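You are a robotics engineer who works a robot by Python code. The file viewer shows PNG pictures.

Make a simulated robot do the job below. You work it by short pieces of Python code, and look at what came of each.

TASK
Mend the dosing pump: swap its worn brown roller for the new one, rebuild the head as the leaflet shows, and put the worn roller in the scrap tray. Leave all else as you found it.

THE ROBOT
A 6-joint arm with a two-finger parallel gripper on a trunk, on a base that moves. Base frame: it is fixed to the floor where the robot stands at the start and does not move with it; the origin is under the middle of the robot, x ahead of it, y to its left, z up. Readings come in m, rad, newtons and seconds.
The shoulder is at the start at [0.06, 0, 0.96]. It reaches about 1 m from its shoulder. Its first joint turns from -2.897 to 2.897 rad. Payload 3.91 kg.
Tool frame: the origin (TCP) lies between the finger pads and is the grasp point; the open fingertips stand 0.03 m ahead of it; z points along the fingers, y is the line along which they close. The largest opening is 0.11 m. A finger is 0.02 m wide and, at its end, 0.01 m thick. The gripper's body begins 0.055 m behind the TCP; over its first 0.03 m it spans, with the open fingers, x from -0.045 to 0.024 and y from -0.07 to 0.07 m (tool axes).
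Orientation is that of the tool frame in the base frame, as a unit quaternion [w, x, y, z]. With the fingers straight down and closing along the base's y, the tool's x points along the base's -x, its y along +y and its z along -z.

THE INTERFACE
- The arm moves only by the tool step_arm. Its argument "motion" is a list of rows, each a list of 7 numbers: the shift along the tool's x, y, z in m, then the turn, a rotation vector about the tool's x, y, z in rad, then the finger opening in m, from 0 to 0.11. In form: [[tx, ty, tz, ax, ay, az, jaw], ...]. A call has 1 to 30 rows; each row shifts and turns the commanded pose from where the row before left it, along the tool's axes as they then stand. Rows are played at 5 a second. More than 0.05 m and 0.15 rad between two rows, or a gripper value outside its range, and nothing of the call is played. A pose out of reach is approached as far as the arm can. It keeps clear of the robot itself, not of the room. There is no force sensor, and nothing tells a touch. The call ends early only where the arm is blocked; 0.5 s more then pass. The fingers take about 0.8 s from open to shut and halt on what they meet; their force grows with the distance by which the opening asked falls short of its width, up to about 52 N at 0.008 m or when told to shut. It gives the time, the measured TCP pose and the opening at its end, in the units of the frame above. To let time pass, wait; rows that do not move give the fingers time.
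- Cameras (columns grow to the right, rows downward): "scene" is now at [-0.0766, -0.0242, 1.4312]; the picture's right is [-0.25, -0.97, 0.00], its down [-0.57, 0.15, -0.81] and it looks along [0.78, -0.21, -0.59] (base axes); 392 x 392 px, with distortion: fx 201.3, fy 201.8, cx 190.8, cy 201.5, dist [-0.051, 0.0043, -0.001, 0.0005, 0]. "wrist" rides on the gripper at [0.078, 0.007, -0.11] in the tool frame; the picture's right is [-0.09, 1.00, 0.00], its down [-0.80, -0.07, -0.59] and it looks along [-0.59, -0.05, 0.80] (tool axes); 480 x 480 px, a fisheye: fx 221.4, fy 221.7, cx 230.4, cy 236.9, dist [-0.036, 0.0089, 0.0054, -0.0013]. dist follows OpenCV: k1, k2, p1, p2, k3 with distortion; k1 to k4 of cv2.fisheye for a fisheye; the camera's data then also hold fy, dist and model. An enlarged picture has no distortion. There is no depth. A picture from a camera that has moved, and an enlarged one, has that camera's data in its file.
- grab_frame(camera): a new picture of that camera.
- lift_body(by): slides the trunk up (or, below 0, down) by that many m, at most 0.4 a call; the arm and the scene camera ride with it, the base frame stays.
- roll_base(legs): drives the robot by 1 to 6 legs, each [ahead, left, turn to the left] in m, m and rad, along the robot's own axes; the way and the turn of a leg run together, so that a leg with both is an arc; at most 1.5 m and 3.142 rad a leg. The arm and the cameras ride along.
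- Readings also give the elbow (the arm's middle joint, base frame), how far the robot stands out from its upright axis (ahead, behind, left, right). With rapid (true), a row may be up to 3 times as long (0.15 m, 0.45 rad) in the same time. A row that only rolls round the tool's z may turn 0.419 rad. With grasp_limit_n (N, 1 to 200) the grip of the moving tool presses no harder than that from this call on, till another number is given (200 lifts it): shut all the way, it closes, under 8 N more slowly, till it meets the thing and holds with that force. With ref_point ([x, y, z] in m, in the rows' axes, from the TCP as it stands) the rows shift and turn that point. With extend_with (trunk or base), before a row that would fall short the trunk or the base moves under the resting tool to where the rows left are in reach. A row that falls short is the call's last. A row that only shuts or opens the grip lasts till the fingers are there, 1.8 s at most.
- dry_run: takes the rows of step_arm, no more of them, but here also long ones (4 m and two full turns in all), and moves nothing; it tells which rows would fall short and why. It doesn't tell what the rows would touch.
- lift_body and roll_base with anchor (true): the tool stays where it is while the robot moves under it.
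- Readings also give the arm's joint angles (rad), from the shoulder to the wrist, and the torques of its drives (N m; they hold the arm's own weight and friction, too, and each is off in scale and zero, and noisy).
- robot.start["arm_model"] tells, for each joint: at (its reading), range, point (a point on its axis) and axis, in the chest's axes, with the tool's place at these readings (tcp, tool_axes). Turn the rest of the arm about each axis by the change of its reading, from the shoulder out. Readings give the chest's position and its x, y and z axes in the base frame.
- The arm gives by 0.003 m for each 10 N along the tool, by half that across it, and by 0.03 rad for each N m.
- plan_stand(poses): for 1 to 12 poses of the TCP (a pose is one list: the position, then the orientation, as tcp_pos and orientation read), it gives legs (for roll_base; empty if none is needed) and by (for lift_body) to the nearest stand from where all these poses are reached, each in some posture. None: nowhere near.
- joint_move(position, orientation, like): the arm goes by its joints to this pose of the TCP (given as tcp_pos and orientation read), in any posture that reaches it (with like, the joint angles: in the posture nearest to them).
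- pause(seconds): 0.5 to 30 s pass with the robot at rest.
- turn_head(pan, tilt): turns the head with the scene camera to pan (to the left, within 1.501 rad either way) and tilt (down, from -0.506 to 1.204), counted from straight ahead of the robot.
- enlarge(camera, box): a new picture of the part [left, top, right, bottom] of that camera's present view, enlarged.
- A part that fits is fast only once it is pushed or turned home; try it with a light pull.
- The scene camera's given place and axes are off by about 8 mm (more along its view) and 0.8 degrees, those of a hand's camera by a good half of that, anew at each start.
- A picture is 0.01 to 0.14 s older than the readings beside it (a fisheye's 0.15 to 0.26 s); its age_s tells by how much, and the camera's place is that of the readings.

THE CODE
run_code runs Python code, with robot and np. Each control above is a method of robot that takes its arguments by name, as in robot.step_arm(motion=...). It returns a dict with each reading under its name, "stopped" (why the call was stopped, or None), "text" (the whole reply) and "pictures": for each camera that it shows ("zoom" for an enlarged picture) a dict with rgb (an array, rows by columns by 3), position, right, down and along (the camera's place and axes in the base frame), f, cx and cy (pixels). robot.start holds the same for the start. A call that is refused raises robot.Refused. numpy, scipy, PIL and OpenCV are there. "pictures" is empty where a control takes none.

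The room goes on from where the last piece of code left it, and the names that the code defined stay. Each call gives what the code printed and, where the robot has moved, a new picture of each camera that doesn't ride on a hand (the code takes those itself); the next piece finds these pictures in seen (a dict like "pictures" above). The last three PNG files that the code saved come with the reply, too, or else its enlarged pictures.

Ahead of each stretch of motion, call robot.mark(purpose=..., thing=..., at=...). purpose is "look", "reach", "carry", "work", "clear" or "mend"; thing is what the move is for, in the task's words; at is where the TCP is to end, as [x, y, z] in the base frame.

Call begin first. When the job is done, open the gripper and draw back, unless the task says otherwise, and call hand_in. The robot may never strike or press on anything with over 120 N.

Request:
begin()

```text
The code runs in /workdir/runs/start0.
clock: 0.0
tcp_pos: [0.4317, 0.0062, 1.0963]
orientation: [-0.001, 0.0, 1.0, 0.0]
width: 0.11
joint angles: [-0.194, 0.143, 0.0, 1.541, 0.0, 1.457, 0.194]
joint torques: [-0.51, -5.77, 0.43, -9.05, -1.05, 0.05, -0.06]
elbow: [0.0732, 0.0032, 1.3935]
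trunk travel left (down, up): [-0.375, 0.165]
robot x, y, heading: [0.0047, -0.0002, -0.005]
stands out: [0.475, 0.28, 0.28, 0.28]
chest position: [0.0012, 0.0006, 0.9601]
chest axes: [[1.0, 0.0, -0.0004], [0.0, 1.0, -0.0001], [0.0004, 0.0001, 1.0]]
head pan, tilt: [-0.257, 0.627]
at 0 s; pictures: scene
```

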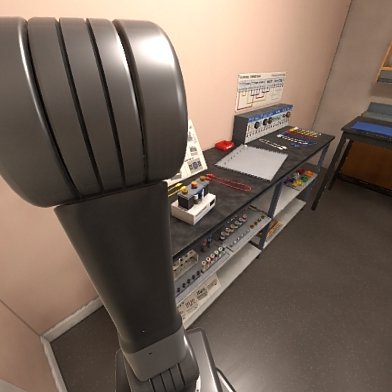

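```python
import json
from PIL import Image
print(robot.start.keys())
print(robot.start['arm_model'])
print({k:v for k,v in robot.start['pictures']['scene'].items() if k!='rgb'})
r=robot.grab_frame(camera='wrist')
print({k:v for k,v in r['pictures']['wrist'].items() if k!='rgb'})
Image.fromarray(r['pictures']['wrist']['rgb']).resize((960,960),Image.LANCZOS).save('w.png')
z=robot.enlarge(camera='scene',box=[150,110,280,240])
print(z['text'])
print({k:v for k,v in z['pictures']['zoom'].items() if k!='rgb'}, z['pictures']['zoom']['rgb'].shape)
Image.fromarray(z['pictures']['zoom']['rgb']).save('z.png')
```

```text
dict_keys(['stopped', 'text', 'clock', 'tcp_pos', 'orientation', 'width', 'joint angles', 'joint torques', 'elbow', 'trunk travel left (down, up)', 'robot x, y, heading', 'stands out', 'chest position', 'chest axes', 'head pan, tilt', 'pictures', 'arm_model'])
{'at': [-0.19356, 0.14382, 0.0, 1.54113, 0.0, 1.45665, 0.19356], 'range': [[-2.86234, 2.86234], [-1.46608, 2.05949], [0.0, 0.0], [0.03491, 2.6529], [-2.86234, 2.86234], [-2.00713, 2.00713], [-3.00197, 3.00197]], 'point': [[0.0597, -0.0001, -0.1799], [0.0597, -0.0001, 0.0001], [0.0778, 0.0035, 0.1278], [0.0715, 0.0022, 0.4329], [0.1782, 0.0232, 0.3701], [0.4294, 0.0061, 0.3423], [0.4294, 0.0061, 0.2723]], 'axis': [[0.0004, 0.0001, -1.0], [-0.1923, 0.9813, 0.0], [0.0, 0.0, 0.0], [-0.1923, 0.9813, 0.0], [0.975, 0.1911, -0.1136], [-0.1923, 0.9813, 0.0], [0.0004, 0.0, -1.0]], 'slides': [False, False, False, False, False, False, False], 'tcp': [0.4295, 0.0061, 0.1373], 'tool_axes': [[-1.0, 0.0, -0.0004], [0.0, 1.0, 0.0], [0.0004, 0.0, -1.0]]}
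{'position': array([-0.0766, -0.0242,  1.4312]), 'right': array([-2.536e-01, -9.673e-01,  2.000e-04]), 'down': array([-0.568 ,  0.1488, -0.8095]), 'along': array([ 0.783 , -0.2054, -0.5871]), 'f': 201.3, 'cx': 190.8, 'cy': 201.5, 'fy': 201.8, 'dist': array([-0.051 ,  0.0043, -0.001 ,  0.0005,  0.    ]), 'model': 'radial', 'age_s': 0.04}
{'position': array([0.353 , 0.0136, 1.2059]), 'right': array([8.620e-02, 9.963e-01, 4.000e-04]), 'down': array([ 0.802 , -0.0696,  0.5933]), 'along': array([ 0.5911, -0.0508, -0.805 ]), 'f': 221.4, 'cx': 230.4, 'cy': 236.9, 'fy': 221.7, 'dist': array([-0.036 ,  0.0089,  0.0054, -0.0013]), 'model': 'fisheye', 'age_s': 0.211}
2.96 times; it has an f, cx and cy of its own
{'position': array([-0.0766, -0.0242,  1.4312]), 'right': array([-2.536e-01, -9.673e-01,  2.000e-04]), 'down': array([-0.568 ,  0.1488, -0.8095]), 'along': array([ 0.783 , -0.2054, -0.5871]), 'f': 596.8, 'cx': 122.3, 'cy': 276.1, 'age_s': 0.04} (392, 392, 3)
at 0 s; pictures: w.png, z.png
```

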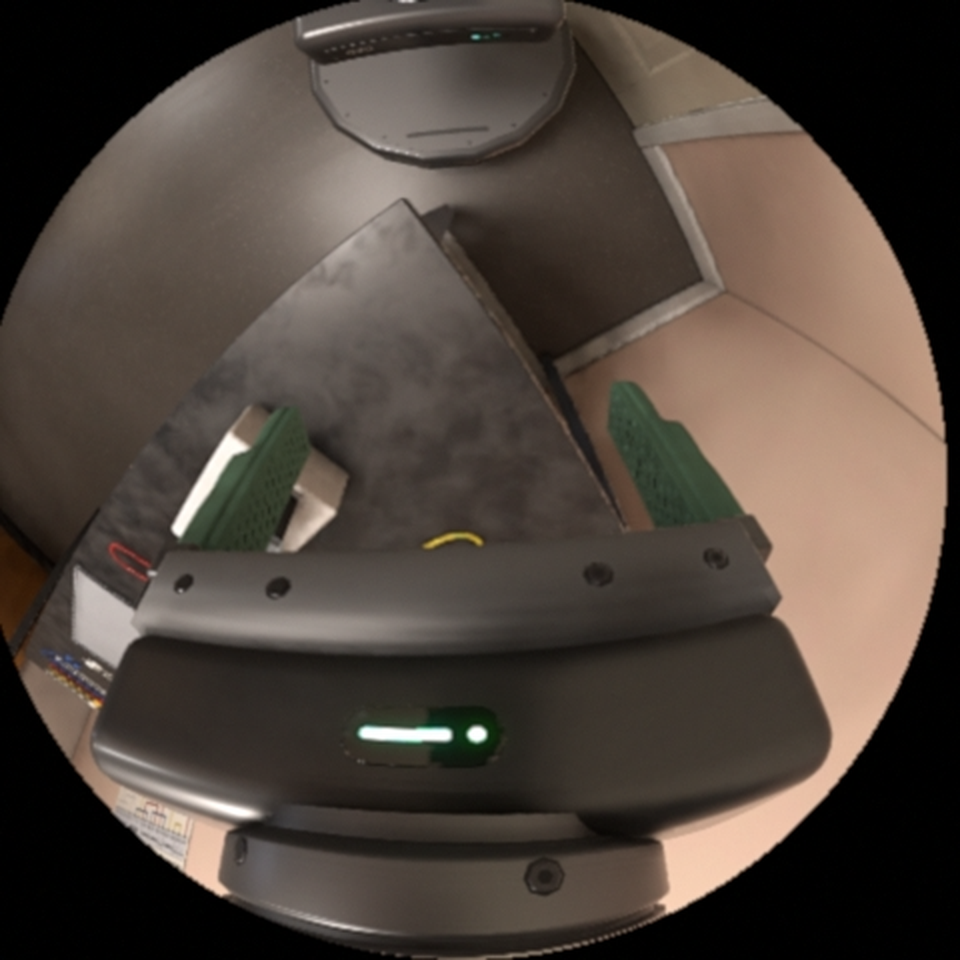

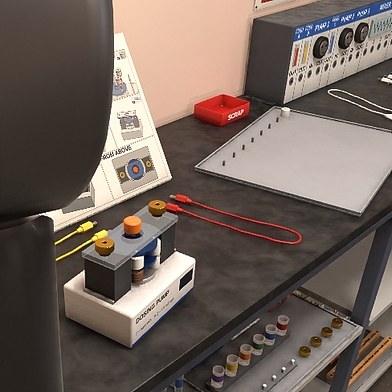

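```python
def zoom(box,name,cam='scene',size=900):
    z=robot.enlarge(camera=cam,box=box)
    p=z['pictures']['zoom']
    Image.fromarray(p['rgb']).resize((size,size),Image.LANCZOS).save(name)
    return p
zp0=zoom([165,170,225,230],'a.png')
zl0=zoom([165,115,230,180],'b.png')
zm0=zoom([208,125,292,209],'c.png')
```

```text
at 0 s; pictures: a.png, b.png, c.png
```

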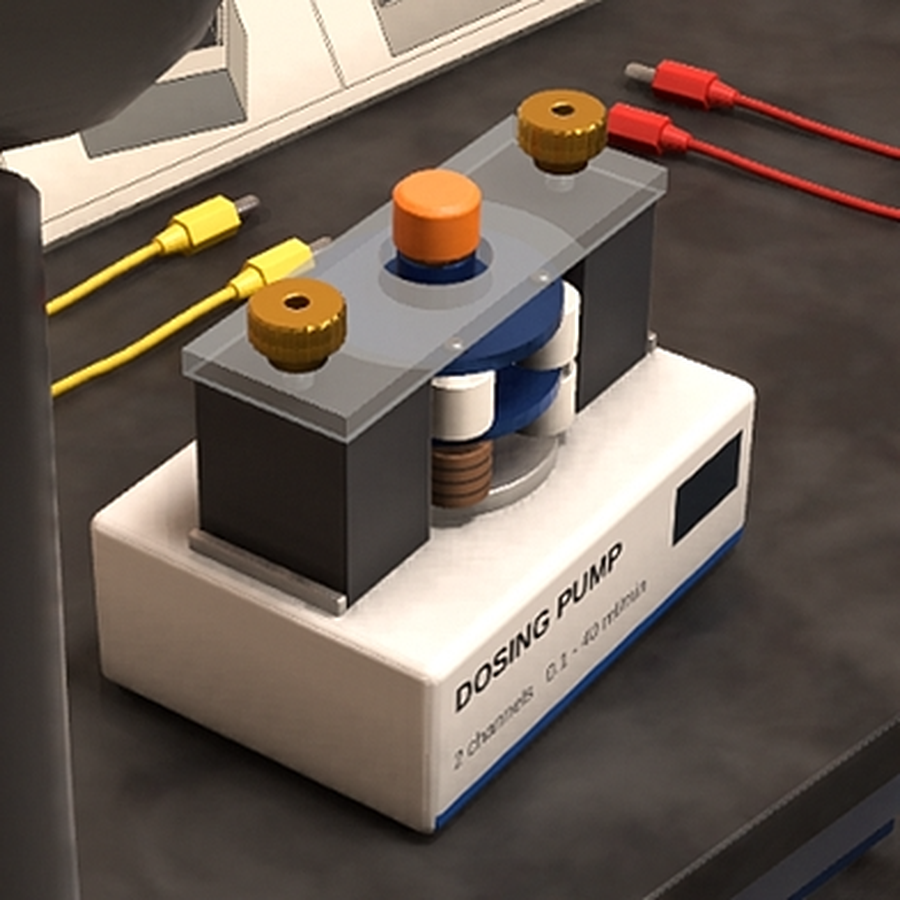

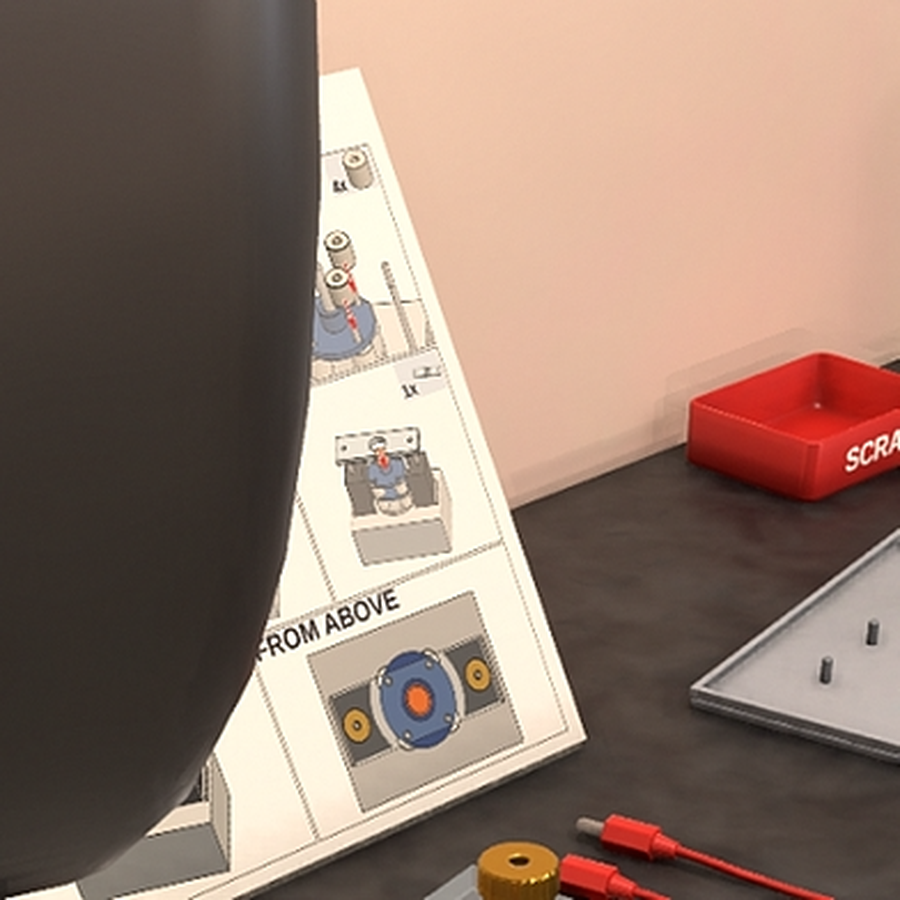

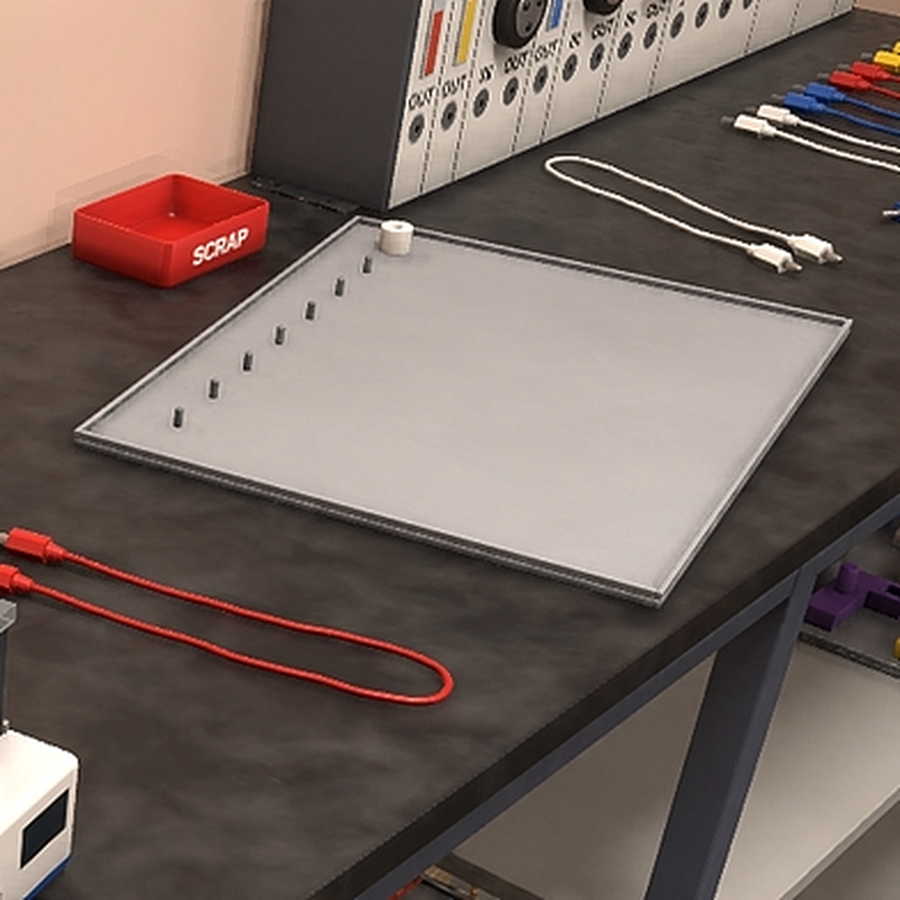

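```python
import cv2
from scipy.spatial.transform import Rotation as Rot
np.set_printoptions(precision=4,suppress=True,linewidth=160)
def ray(p,u,v,size=None):
    n=p['rgb'].shape[1]
    if size: 
        s=n/size; u=(u+.5)*s-.5; v=(v+.5)*s-.5
    f=p['f']; fy=p.get('fy',f); m=p.get('model')
    K=np.array([[f,0,p['cx']],[0,fy,p['cy']],[0,0,1.]])
    if m=='fisheye':
        x=(u-p['cx'])/f; y=(v-p['cy'])/fy; rd=np.hypot(x,y); th=rd; k=p['dist']
        for _ in range(30):
            th=rd/(1+k[0]*th**2+k[1]*th**4+k[2]*th**6+k[3]*th**8)
        d=np.array([x/max(rd,1e-9)*np.sin(th),y/max(rd,1e-9)*np.sin(th),np.cos(th)])
    elif m=='radial':
        x,y=cv2.undistortPoints(np.array([[[u,v]]],float),K,np.array(p['dist']))[0,0]; d=np.array([x,y,1])
    else: d=np.array([(u-p['cx'])/f,(v-p['cy'])/fy,1])
    d=d[0]*np.array(p['right'])+d[1]*np.array(p['down'])+d[2]*np.array(p['along'])
    return np.array(p['position']),d/np.linalg.norm(d)
def onz(r,z):
    o,d=r; return o+d*(z-o[2])/d[2]
def tri(*rs):
    A=np.zeros((3,3));b=np.zeros(3)
    for o,d in rs:
        M=np.eye(3)-np.outer(d,d);A+=M;b+=M@o
    x=np.linalg.solve(A,b)
    return x,[round(float(np.linalg.norm(np.cross(x-o,d))),4) for o,d in rs]
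def proj(p,X,size=None):
    d=np.array(X)-p['position']; c=np.array([d@p['right'],d@p['down'],d@p['along']])
    f=p['f']; fy=p.get('fy',f); m=p.get('model')
    if m=='fisheye':
        r=np.hypot(c[0],c[1]); th=np.arctan2(r,c[2]);k=p['dist']
        rd=th*(1+k[0]*th**2+k[1]*th**4+k[2]*th**6+k[3]*th**8); x,y=c[:2]/max(r,1e-9)*rd
    elif m=='radial':
        x,y=c[:2]/c[2]; r2=x*x+y*y; k=p['dist']; g=1+k[0]*r2+k[1]*r2*r2+k[4]*r2**3
        x,y=x*g+2*k[2]*x*y+k[3]*(r2+2*x*x), y*g+k[2]*(r2+2*y*y)+2*k[3]*x*y
    else: x,y=c[:2]/c[2]
    u=f*x+p['cx'];v=fy*y+p['cy']
    if size:
        s=size/p['rgb'].shape[1]; u=(u+.5)*s-.5; v=(v+.5)*s-.5
    return np.array([u,v])
w0=r['pictures']['wrist']; s0=robot.start['pictures']['scene']
print('red loop',tri(ray(w0,112,547,960),ray(zm0,445,694,900)))
print('tray corner',tri(ray(w0,75,565,960),ray(zm0,660,598,900)))
print('pump corner top',tri(ray(w0,248,408,960),ray(zp0,432,680,900)))
print('pump corner top2',tri(ray(w0,172,528,960),ray(zp0,753,388,900)))
print('pump corner top3',tri(ray(w0,348,474,960),ray(zp0,92,520,900)))
```

```text
red loop (array([ 0.6913, -0.5431,  0.8701]), [0.0019, 0.0019])
tray corner (array([ 0.732, -0.686,  0.879]), [0.0033, 0.0033])
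pump corner top (array([ 0.4869, -0.1752,  0.93  ]), [0.0133, 0.0133])
pump corner top2 (array([ 0.6008, -0.3123,  0.9309]), [0.0025, 0.0025])
pump corner top3 (array([ 0.5335, -0.0953,  0.9629]), [0.0146, 0.0146])
at 0 s; pictures: none, as the robot has not moved
```

```python
H=0.868
for n,(p,u,v,z) in dict(pumpFL=(zp0,432,830,H),pumpBL=(zp0,103,675,H),pumpFR=(zp0,745,545,H),
  trayBL=(zm0,77,442,H),trayFL=(zm0,660,606,H),trayFR=(zm0,851,328,H),trayBR=(zm0,360,222,H),
  peg0=(zm0,178,427,H+.003),peg6=(zm0,367,273,H+.003),newr=(zm0,396,250,H+.003),
  scrapFL=(zm0,165,288,H),scrapFR=(zm0,266,250,H),scrapBL=(zm0,75,258,H),edge1=(zm0,310,898,H),edge2=(zm0,898,465,H),edge3=(zp0,645,898,H),
  leafR=(zl0,585,742,H),leaf2=(zl0,240,890,H),wall=(zl0,515,510,H),wall2=(zm0,250,175,H)).items():
    print(n,onz(ray(p,u,v,900),z))
print('corner',onz(ray(w0,405,200,960),H),onz(ray(w0,625,528,960),H), onz(ray(w0,160,420,960),H))
print('floor',onz(ray(w0,722,290,960),0),onz(ray(w0,560,375,960),0),onz(ray(w0,640,140,960),0))
for zz in (0.98,1.0,1.02): print(onz(ray(zp0,297,302,900),zz),onz(ray(zp0,562,108,900),zz))
Image.fromarray(s0['rgb']).resize((1176,1176),Image.LANCZOS).save('a.png')
```

```text
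pumpFL [ 0.5102 -0.1907  0.868 ]
pumpBL [ 0.5984 -0.1154  0.868 ]
pumpFR [ 0.6099 -0.3184  0.868 ]
trayBL [ 1.0088 -0.4691  0.868 ]
trayFL [ 0.7466 -0.6986  0.868 ]
trayFR [ 1.04   -1.0303  0.868 ]
trayBR [ 1.3042 -0.8023  0.868 ]
peg0 [ 1.0069 -0.5333  0.871 ]
peg6 [ 1.2041 -0.7575  0.871 ]
newr [ 1.2389 -0.7977  0.871 ]
scrapFL [ 1.2213 -0.6128  0.868 ]
scrapFR [ 1.2697 -0.7108  0.868 ]
scrapBL [ 1.29   -0.5718  0.868 ]
edge1 [ 0.5639 -0.4112  0.868 ]
edge2 [ 0.8569 -0.928   0.868 ]
edge3 [ 0.4701 -0.2387  0.868 ]
leafR [ 0.9833 -0.4077  0.868 ]
leaf2 [ 0.8921 -0.2282  0.868 ]
wall [ 1.2494 -0.4578  0.868 ]
wall2 [ 1.4202 -0.7655  0.868 ]
corner [ 0.3512 -0.0272  0.868 ] [0.6905 0.1669 0.868 ] [ 0.5039 -0.315   0.868 ]
floor [0.6115 0.7911 0.    ] [0.8959 0.2643 0.    ] [0.1812 0.5057 0.    ]
[ 0.6096 -0.1783  0.98  ] [ 0.6961 -0.2822  0.98  ]
[ 0.5792 -0.1714  1.    ] [ 0.6619 -0.2708  1.    ]
[ 0.5488 -0.1646  1.02  ] [ 0.6276 -0.2594  1.02  ]
at 0 s; pictures: a.png
```

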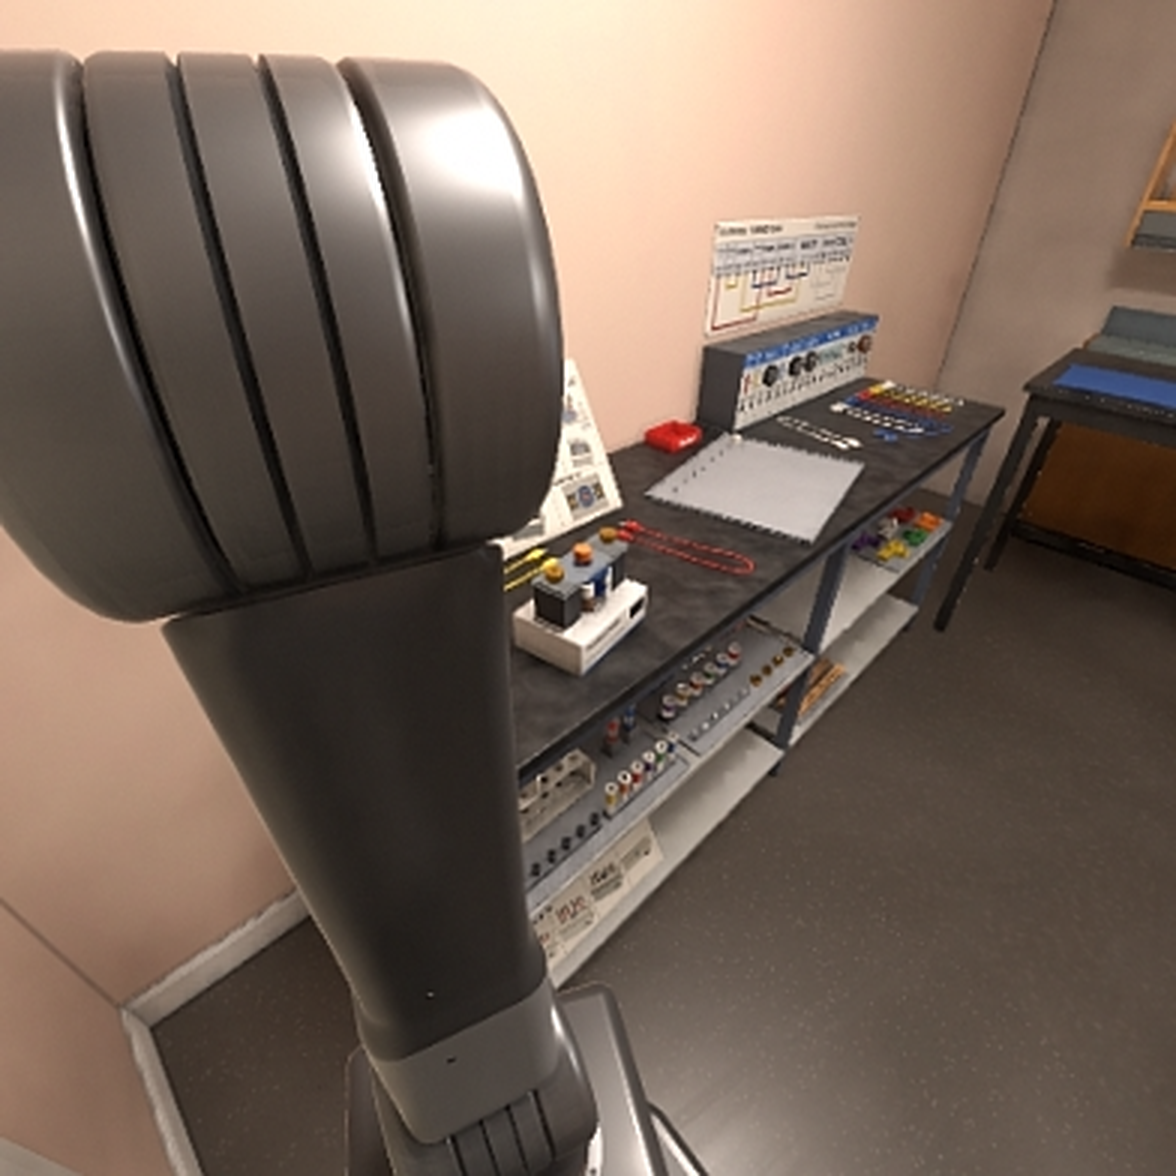

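```python
robot.mark(purpose='reach',thing='dosing pump',at=[0.84,-0.76,1.22])
a=robot.lift_body(by=0.13)
a=robot.roll_base(legs=[[0.030,-0.2016,0.163],[0.2675,-0.6906,0]])
print(a['text'])
a=robot.turn_head(pan=0.80,tilt=0.68)
print(a['text'])
```

```text
clock: 7.2
tcp_pos: [0.8395, -0.7595, 1.227]
orientation: [-0.001, -0.08, 0.997, 0.0]
width: 0.11
joint angles: [-0.192, 0.143, 0.0, 1.541, 0.0, 1.457, 0.192]
joint torques: [-0.81, -5.71, 0.41, -8.99, -1.0, 0.03, -0.02]
elbow: [0.4844, -0.8181, 1.5226]
trunk travel left (down, up): [-0.505, 0.035]
robot x, y, heading: [0.4127, -0.8307, 0.163]
stands out: [0.476, 0.28, 0.28, 0.28]
chest position: [0.4163, -0.833, 1.0888]
chest axes: [[0.9871, 0.1598, -0.0008], [-0.1598, 0.9871, 0.001], [0.001, -0.0008, 1.0]]
head pan, tilt: [-0.257, 0.627]
clock: 8.9
tcp_pos: [0.8396, -0.7558, 1.2254]
orientation: [0.0, -0.08, 0.997, -0.001]
width: 0.11
joint angles: [-0.194, 0.143, 0.0, 1.541, 0.0, 1.457, 0.194]
joint torques: [-0.58, -5.91, 0.33, -9.23, -1.01, 0.05, 0.01]
elbow: [0.4844, -0.8181, 1.5226]
trunk travel left (down, up): [-0.505, 0.035]
robot x, y, heading: [0.4126, -0.8303, 0.163]
stands out: [0.475, 0.28, 0.28, 0.28]
chest position: [0.4162, -0.8311, 1.0903]
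chest axes: [[0.9871, 0.1599, -0.0003], [-0.1599, 0.9871, -0.0001], [0.0003, 0.0002, 1.0]]
head pan, tilt: [0.801, 0.681]
at 9 s; pictures: scene
```

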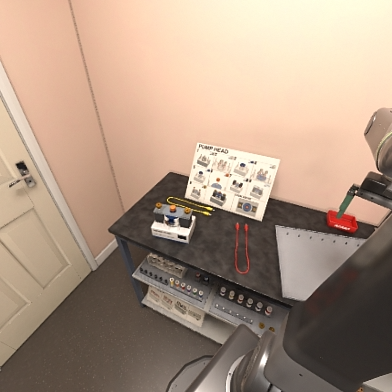

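```python
s1=seen['scene']
print({k:v for k,v in s1.items() if k!='rgb'})
zl1=zoom([182,132,284,234],'a.png',size=1176)
zp1=zoom([145,195,201,251],'b.png',size=1000)
zm1=zoom([270,195,380,305],'c.png',size=1000)
```

```text
{'position': array([ 0.3018, -0.7815,  1.5559]), 'right': array([ 0.8198, -0.5727, -0.0002]), 'down': array([-0.3608, -0.5162, -0.7768]), 'along': array([ 0.4447,  0.6368, -0.6298]), 'f': 201.3, 'cx': 190.8, 'cy': 201.5, 'fy': 201.8, 'dist': array([-0.051 ,  0.0043, -0.001 ,  0.0005,  0.    ]), 'model': 'radial', 'age_s': 0.026}
at 9 s; pictures: a.png, b.png, c.png
```

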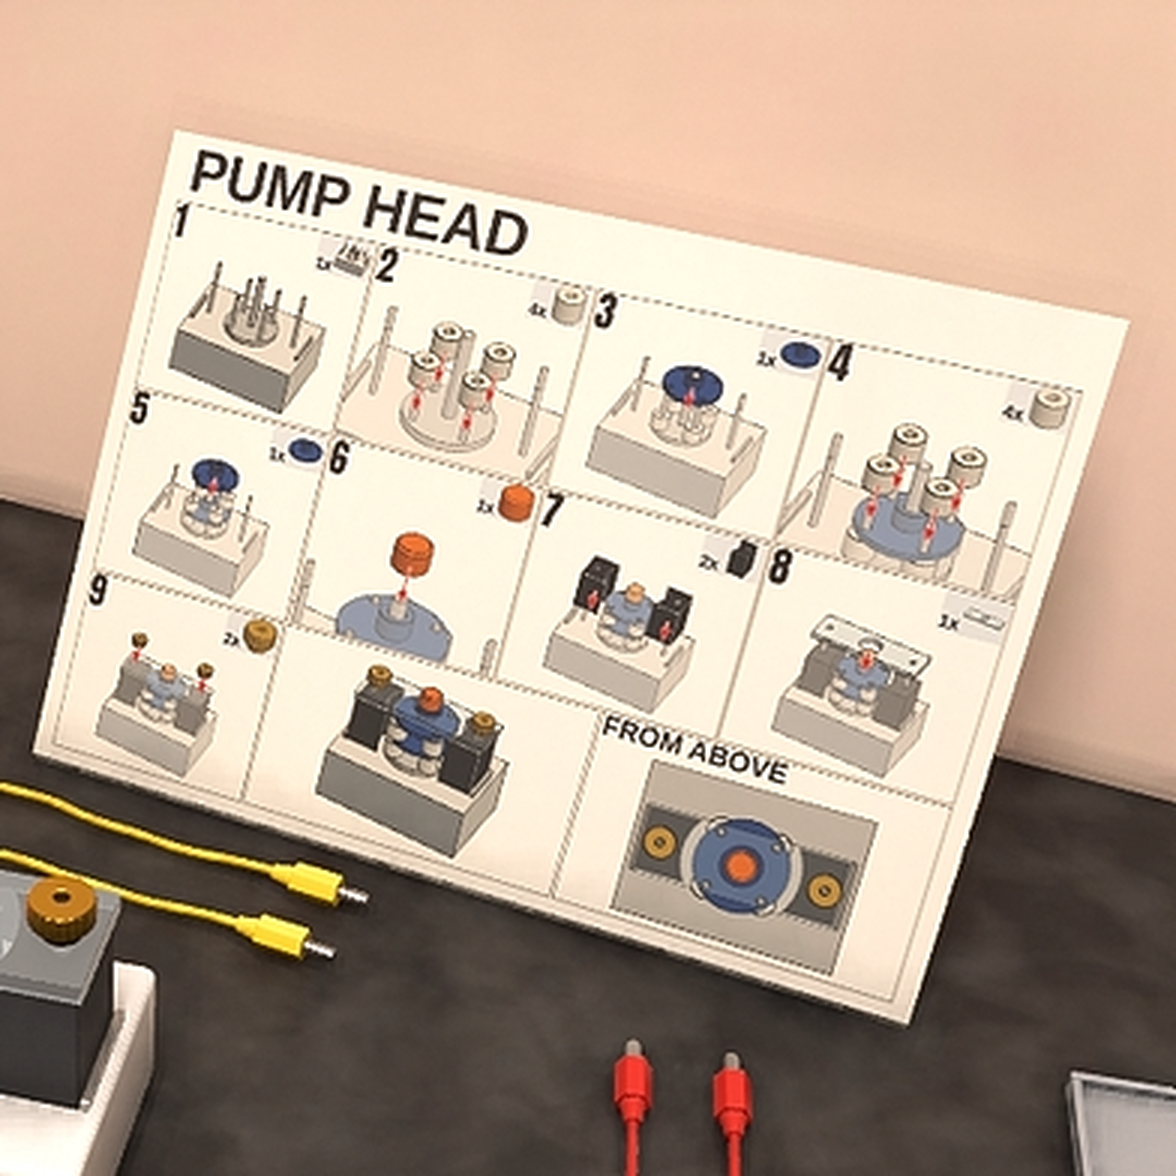

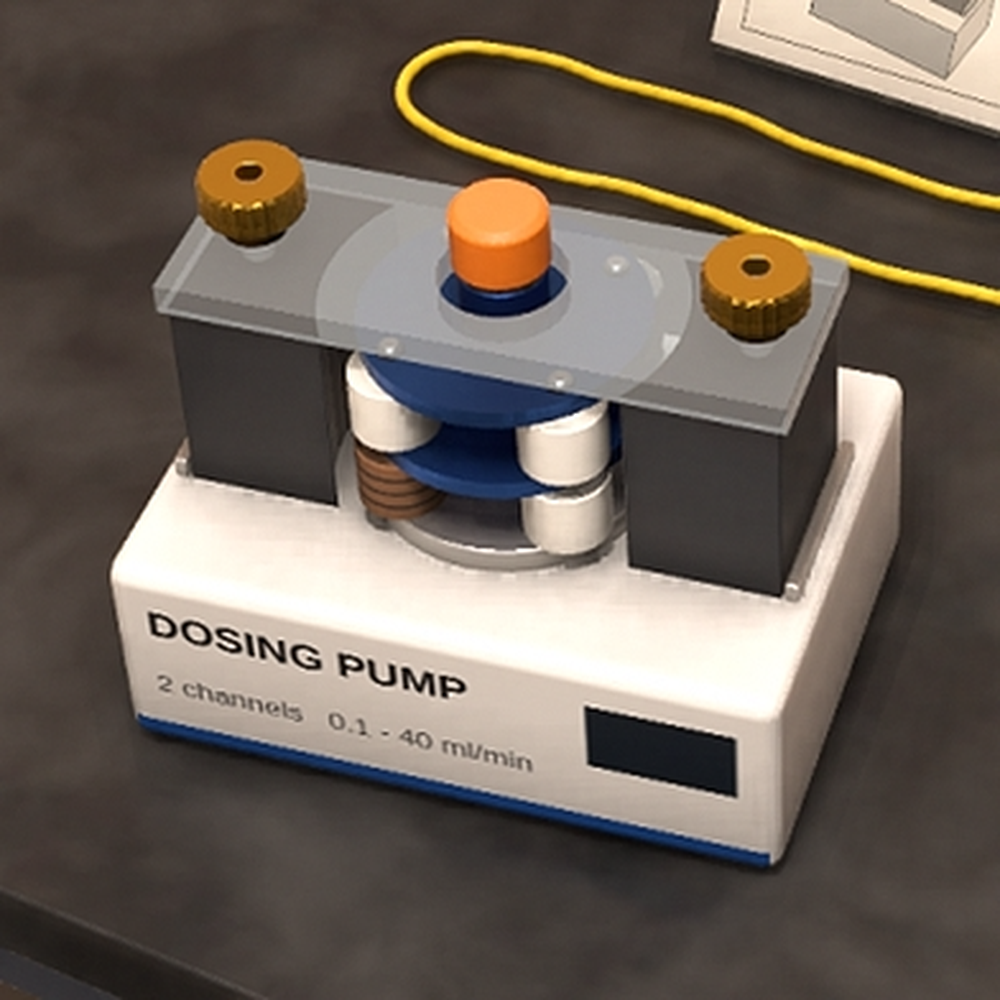

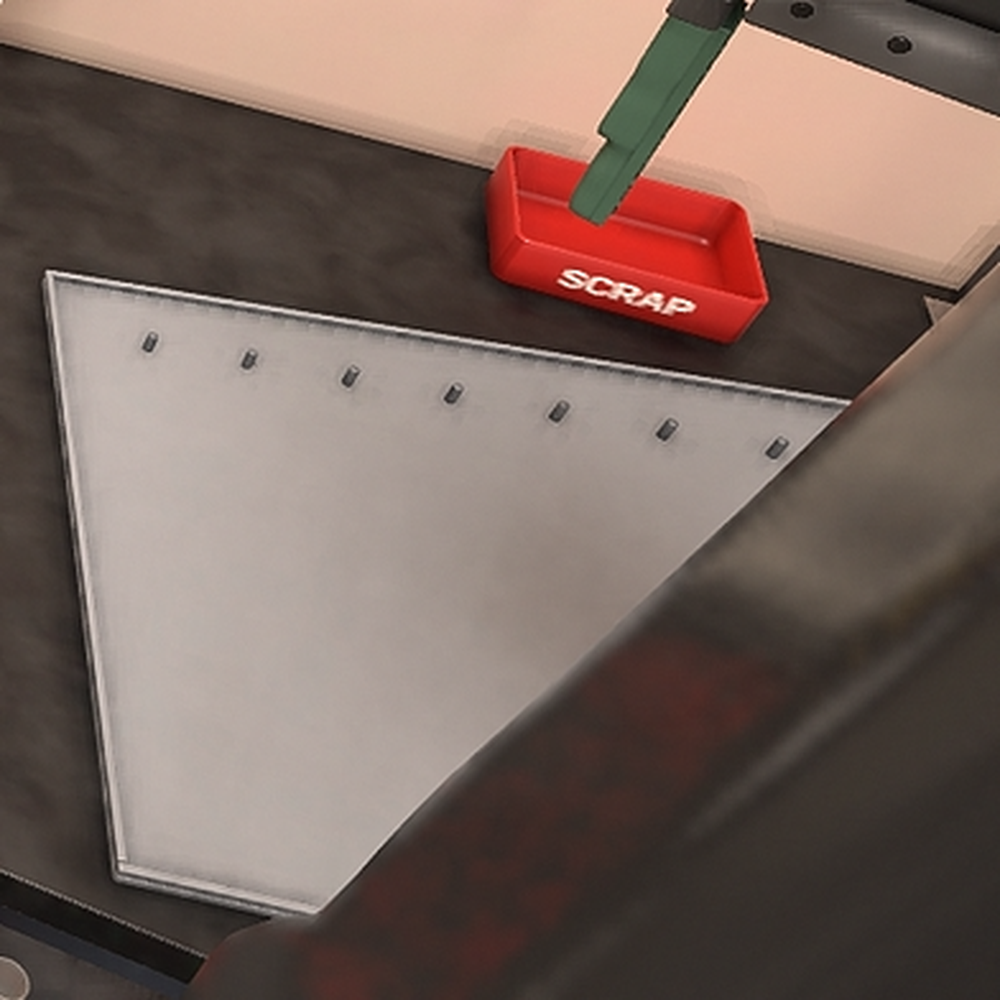

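```python
_=zoom([186,146,236,196],'a.png',size=1100)
_=zoom([226,155,280,209],'b.png',size=1100)
_=zoom([202,176,264,238],'c.png',size=1100)
```

```text
at 9 s; pictures: a.png, b.png, c.png
```

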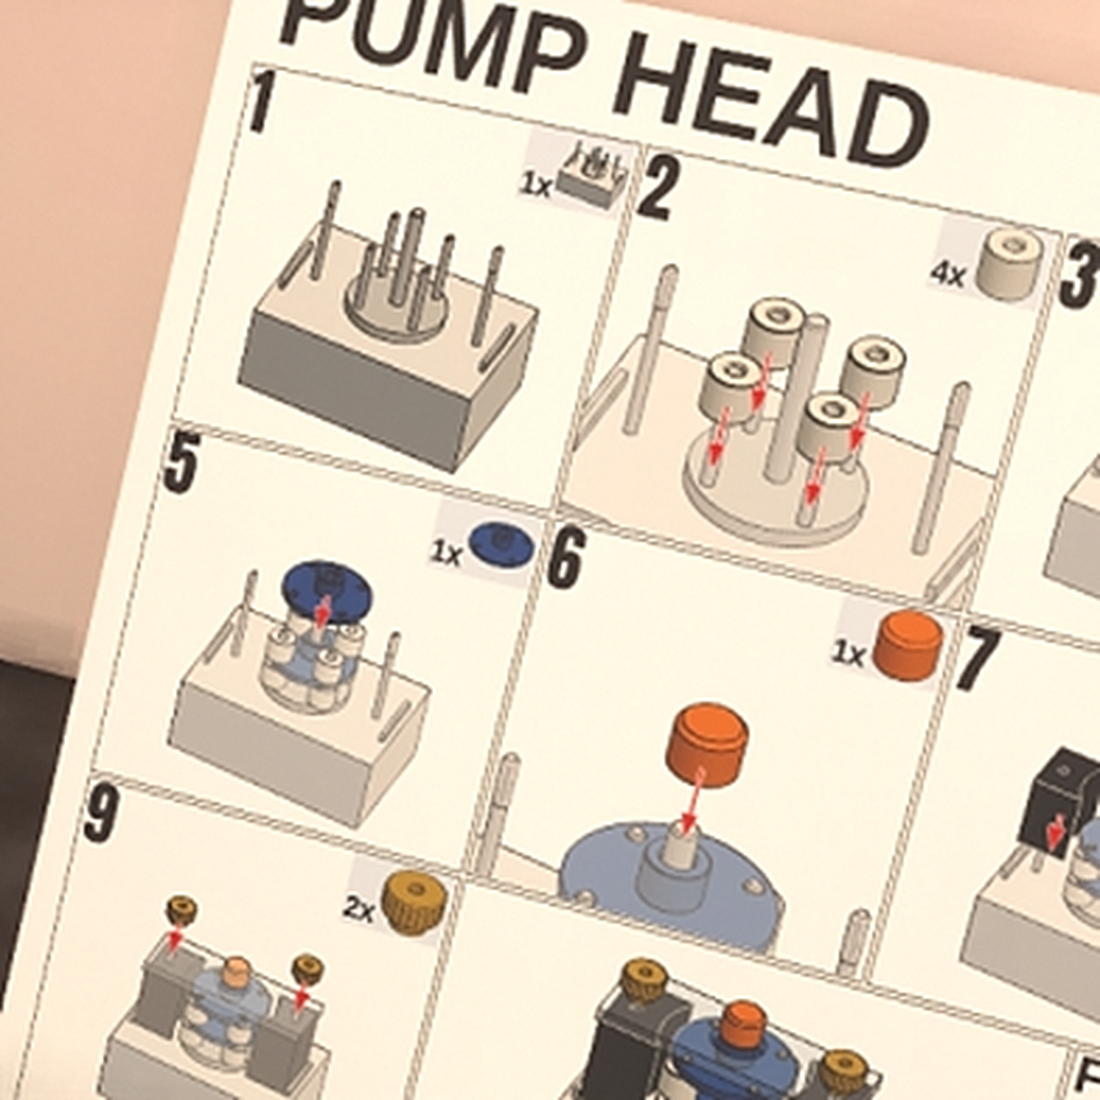

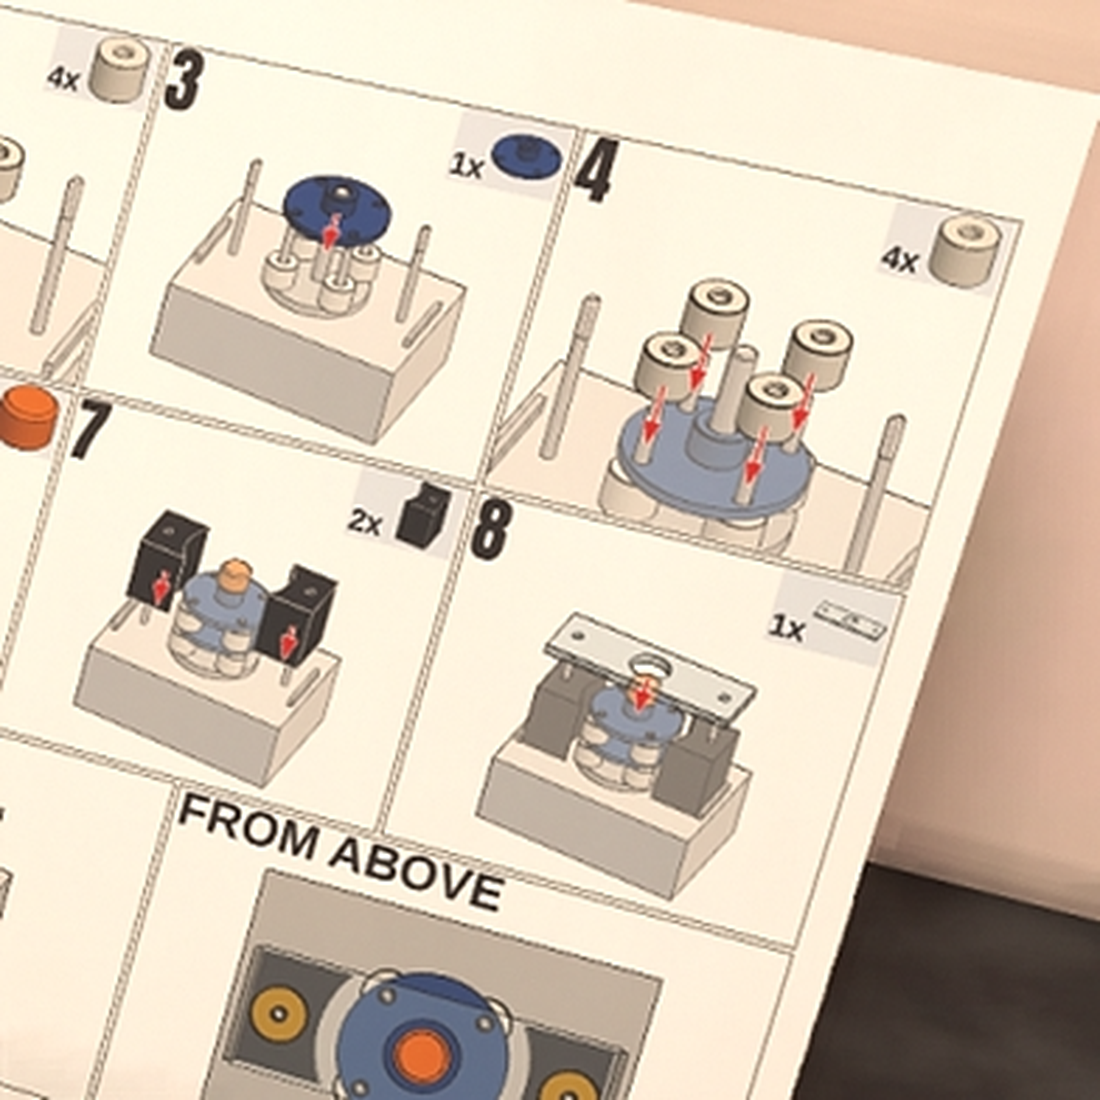

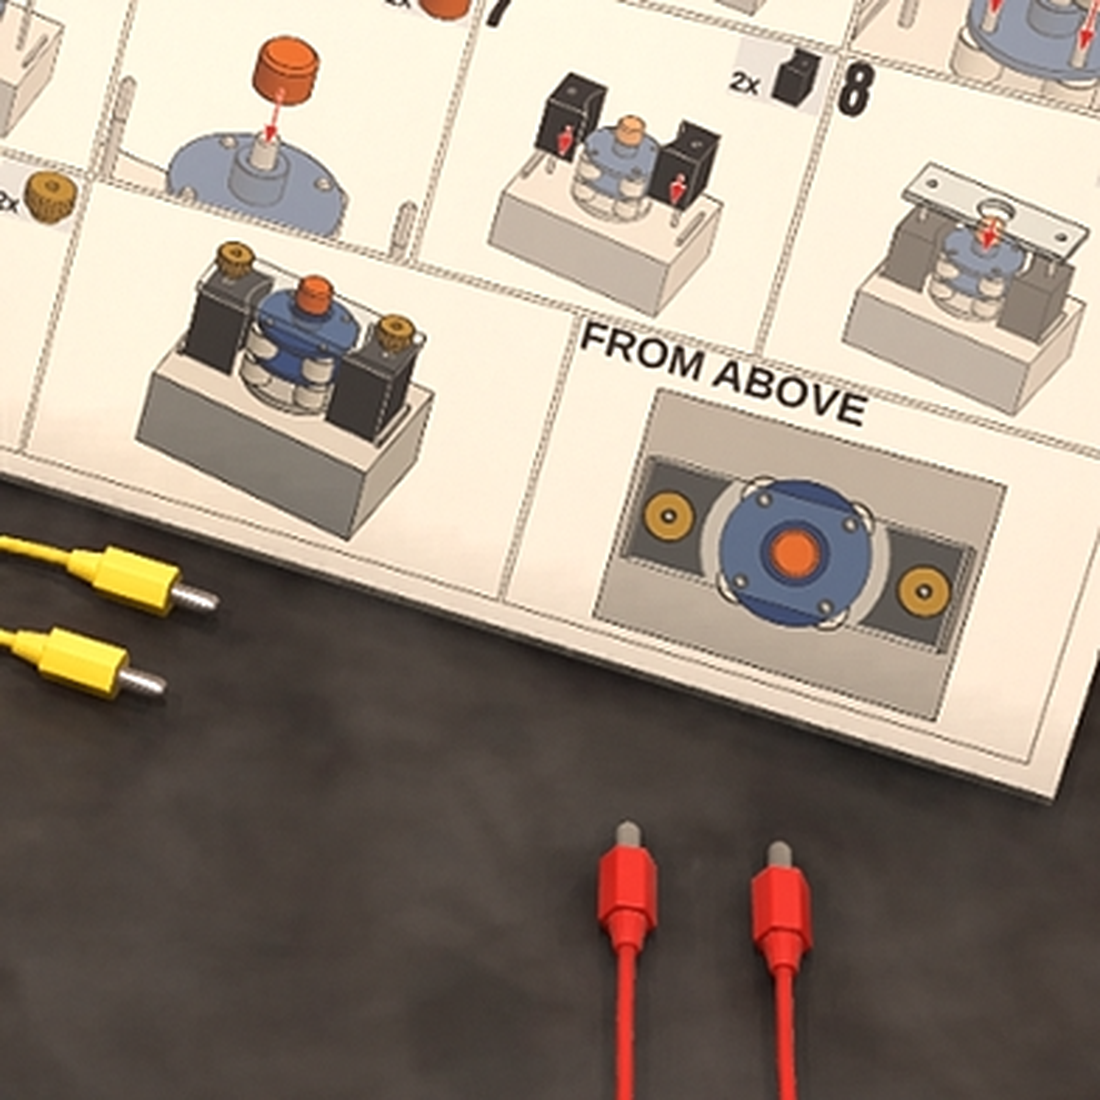

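```python
for n,(a_,b_) in dict(nutL=((297,301),(249,171)),nutR=((562,108),(756,265)),cap=((437,192),(498,207)),covFL=((349,418),(156,287)),covFR=((667,168),(786,406)),
   baseFL=((432,830),(135,733)),baseFLtop=((432,680),(113,575)),baseFRtop=((753,388),(776,716)),pinFL=((455,345),(388,347)),pinFR=((541,278),(560,380)),shoeLF=((428,540),(336,505)),shoeLFL=((348,598),(192,478))).items():
    print(n,*tri(ray(zp0,*a_,900),ray(zp1,*b_,1000)))
for n,(a_,b_) in dict(trayBL=((77,434),(48,272)),trayFL=((660,598),(116,878)),peg0=((178,409),(152,334)),peg6=((367,258),(781,438)),scrapFL=((165,235),(520,240)),scrapFR=((268,203),(767,298)),scrapBL=((75,210),(510,150))).items():
    print(n,*tri(ray(zm0,*a_,900),ray(zm1,*b_,1000)))
r=robot.grab_frame(camera='wrist'); w1=r['pictures']['wrist']
Image.fromarray(w1['rgb']).resize((960,960),Image.LANCZOS).save('w.png')
```

```text
nutL [ 0.5644 -0.1682  1.0099] [0.0001, 0.0001]
nutR [ 0.6447 -0.2652  1.0098] [0.0002, 0.0002]
cap [ 0.6045 -0.2167  1.0127] [0.0002, 0.0002]
covFL [ 0.5344 -0.1742  0.9924] [0.0001, 0.0001]
covFR [ 0.6332 -0.2937  0.9928] [0.0003, 0.0003]
baseFL [ 0.5053 -0.1903  0.8708] [0.0015, 0.0015]
baseFLtop [ 0.5065 -0.1893  0.9245] [0.0002, 0.0002]
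baseFRtop [ 0.6132 -0.3182  0.9242] [0.0003, 0.0003]
pinFL [ 0.574  -0.2138  0.9824] [0.0001, 0.0001]
pinFR [ 0.6015 -0.2464  0.9819] [0.0, 0.0]
shoeLF [ 0.5607 -0.203   0.9283] [0.0, 0.0]
shoeLFL [ 0.5364 -0.1749  0.9306] [0.0015, 0.0015]
trayBL [ 1.0094 -0.4686  0.8737] [0.0006, 0.0006]
trayFL [ 0.747  -0.699   0.8714] [0.0013, 0.0013]
peg0 [ 1.0089 -0.5331  0.8818] [0.0002, 0.0002]
peg6 [ 1.2093 -0.7583  0.8803] [0.0005, 0.0005]
scrapFL [ 1.2252 -0.6131  0.9007] [0.0042, 0.0042]
scrapFR [ 1.2834 -0.714   0.8986] [0.0011, 0.0011]
scrapBL [ 1.2962 -0.5726  0.8992] [0.0019, 0.0019]
at 9 s; pictures: w.png
```

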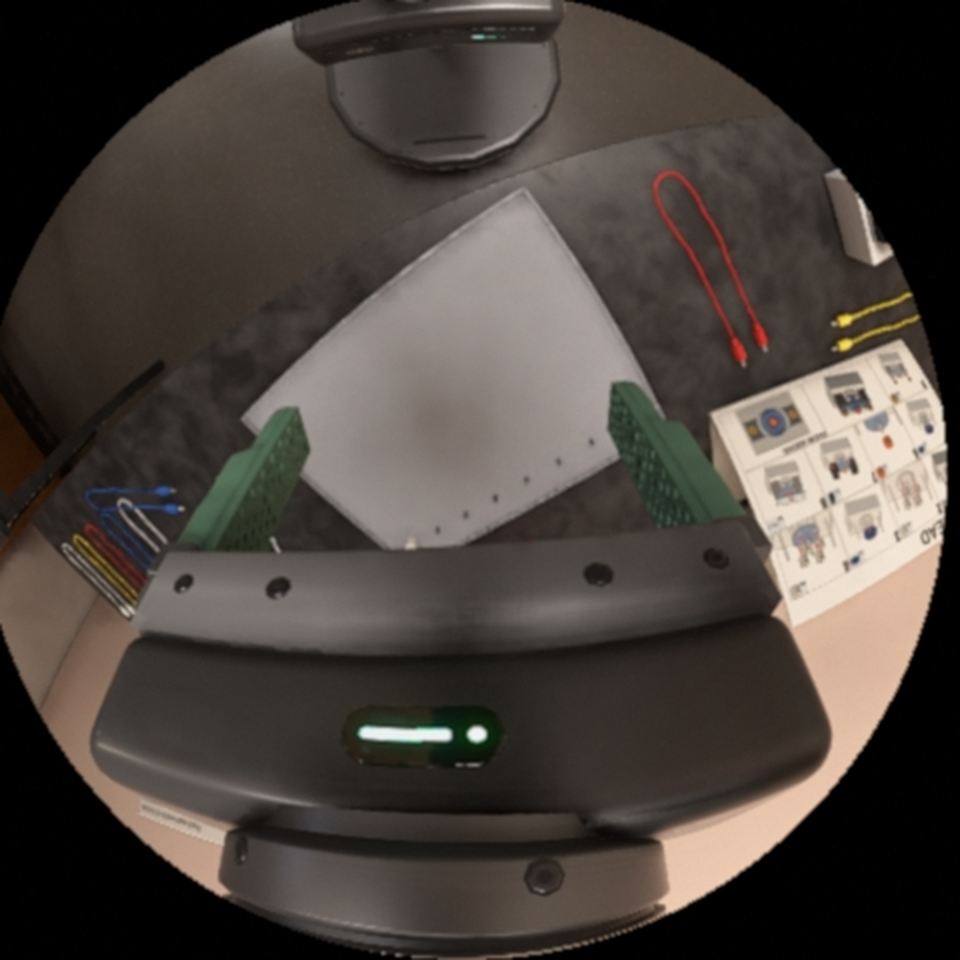

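```python
zfL=zoom([100,190,180,270],'a.png',cam='wrist',size=960)
zfR=zoom([285,178,365,258],'b.png',cam='wrist',size=960)
print(r.keys()); print(r['text'])
print({k:v for k,v in w1.items() if k!='rgb'})
print({k:v for k,v in zfL.items() if k!='rgb'},zfL['rgb'].shape)
print({k:v for k,v in zfR.items() if k!='rgb'})
print(a['tcp_pos'],a['orientation'],a['joint angles'])
```

```text
dict_keys(['stopped', 'text', 'taken', 'pictures'])
taken
{'position': array([ 0.7626, -0.7623,  1.3371]), 'right': array([-0.0735,  0.9973, -0.0007]), 'down': array([0.802 , 0.0595, 0.5943]), 'along': array([ 0.5928,  0.0431, -0.8042]), 'f': 221.4, 'cx': 230.4, 'cy': 236.9, 'fy': 221.7, 'dist': array([-0.036 ,  0.0089,  0.0054, -0.0013]), 'model': 'fisheye', 'age_s': 0.229}
{'position': array([ 0.7626, -0.7623,  1.3371]), 'right': array([-0.0735,  0.9973, -0.0007]), 'down': array([0.802 , 0.0595, 0.5943]), 'along': array([ 0.5928,  0.0431, -0.8042]), 'f': 1044.3, 'cx': 722.1, 'cy': 278.9, 'age_s': 0.229} (480, 480, 3)
{'position': array([ 0.7626, -0.7623,  1.3371]), 'right': array([-0.0735,  0.9973, -0.0007]), 'down': array([0.802 , 0.0595, 0.5943]), 'along': array([ 0.5928,  0.0431, -0.8042]), 'f': 1006.1, 'cx': -254.7, 'cy': 344.7, 'age_s': 0.229}
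[0.8396, -0.7558, 1.2254] [0.0, -0.08, 0.997, -0.001] [-0.194, 0.143, 0.0, 1.541, 0.0, 1.457, 0.194]
at 9 s; pictures: a.png, b.png
```

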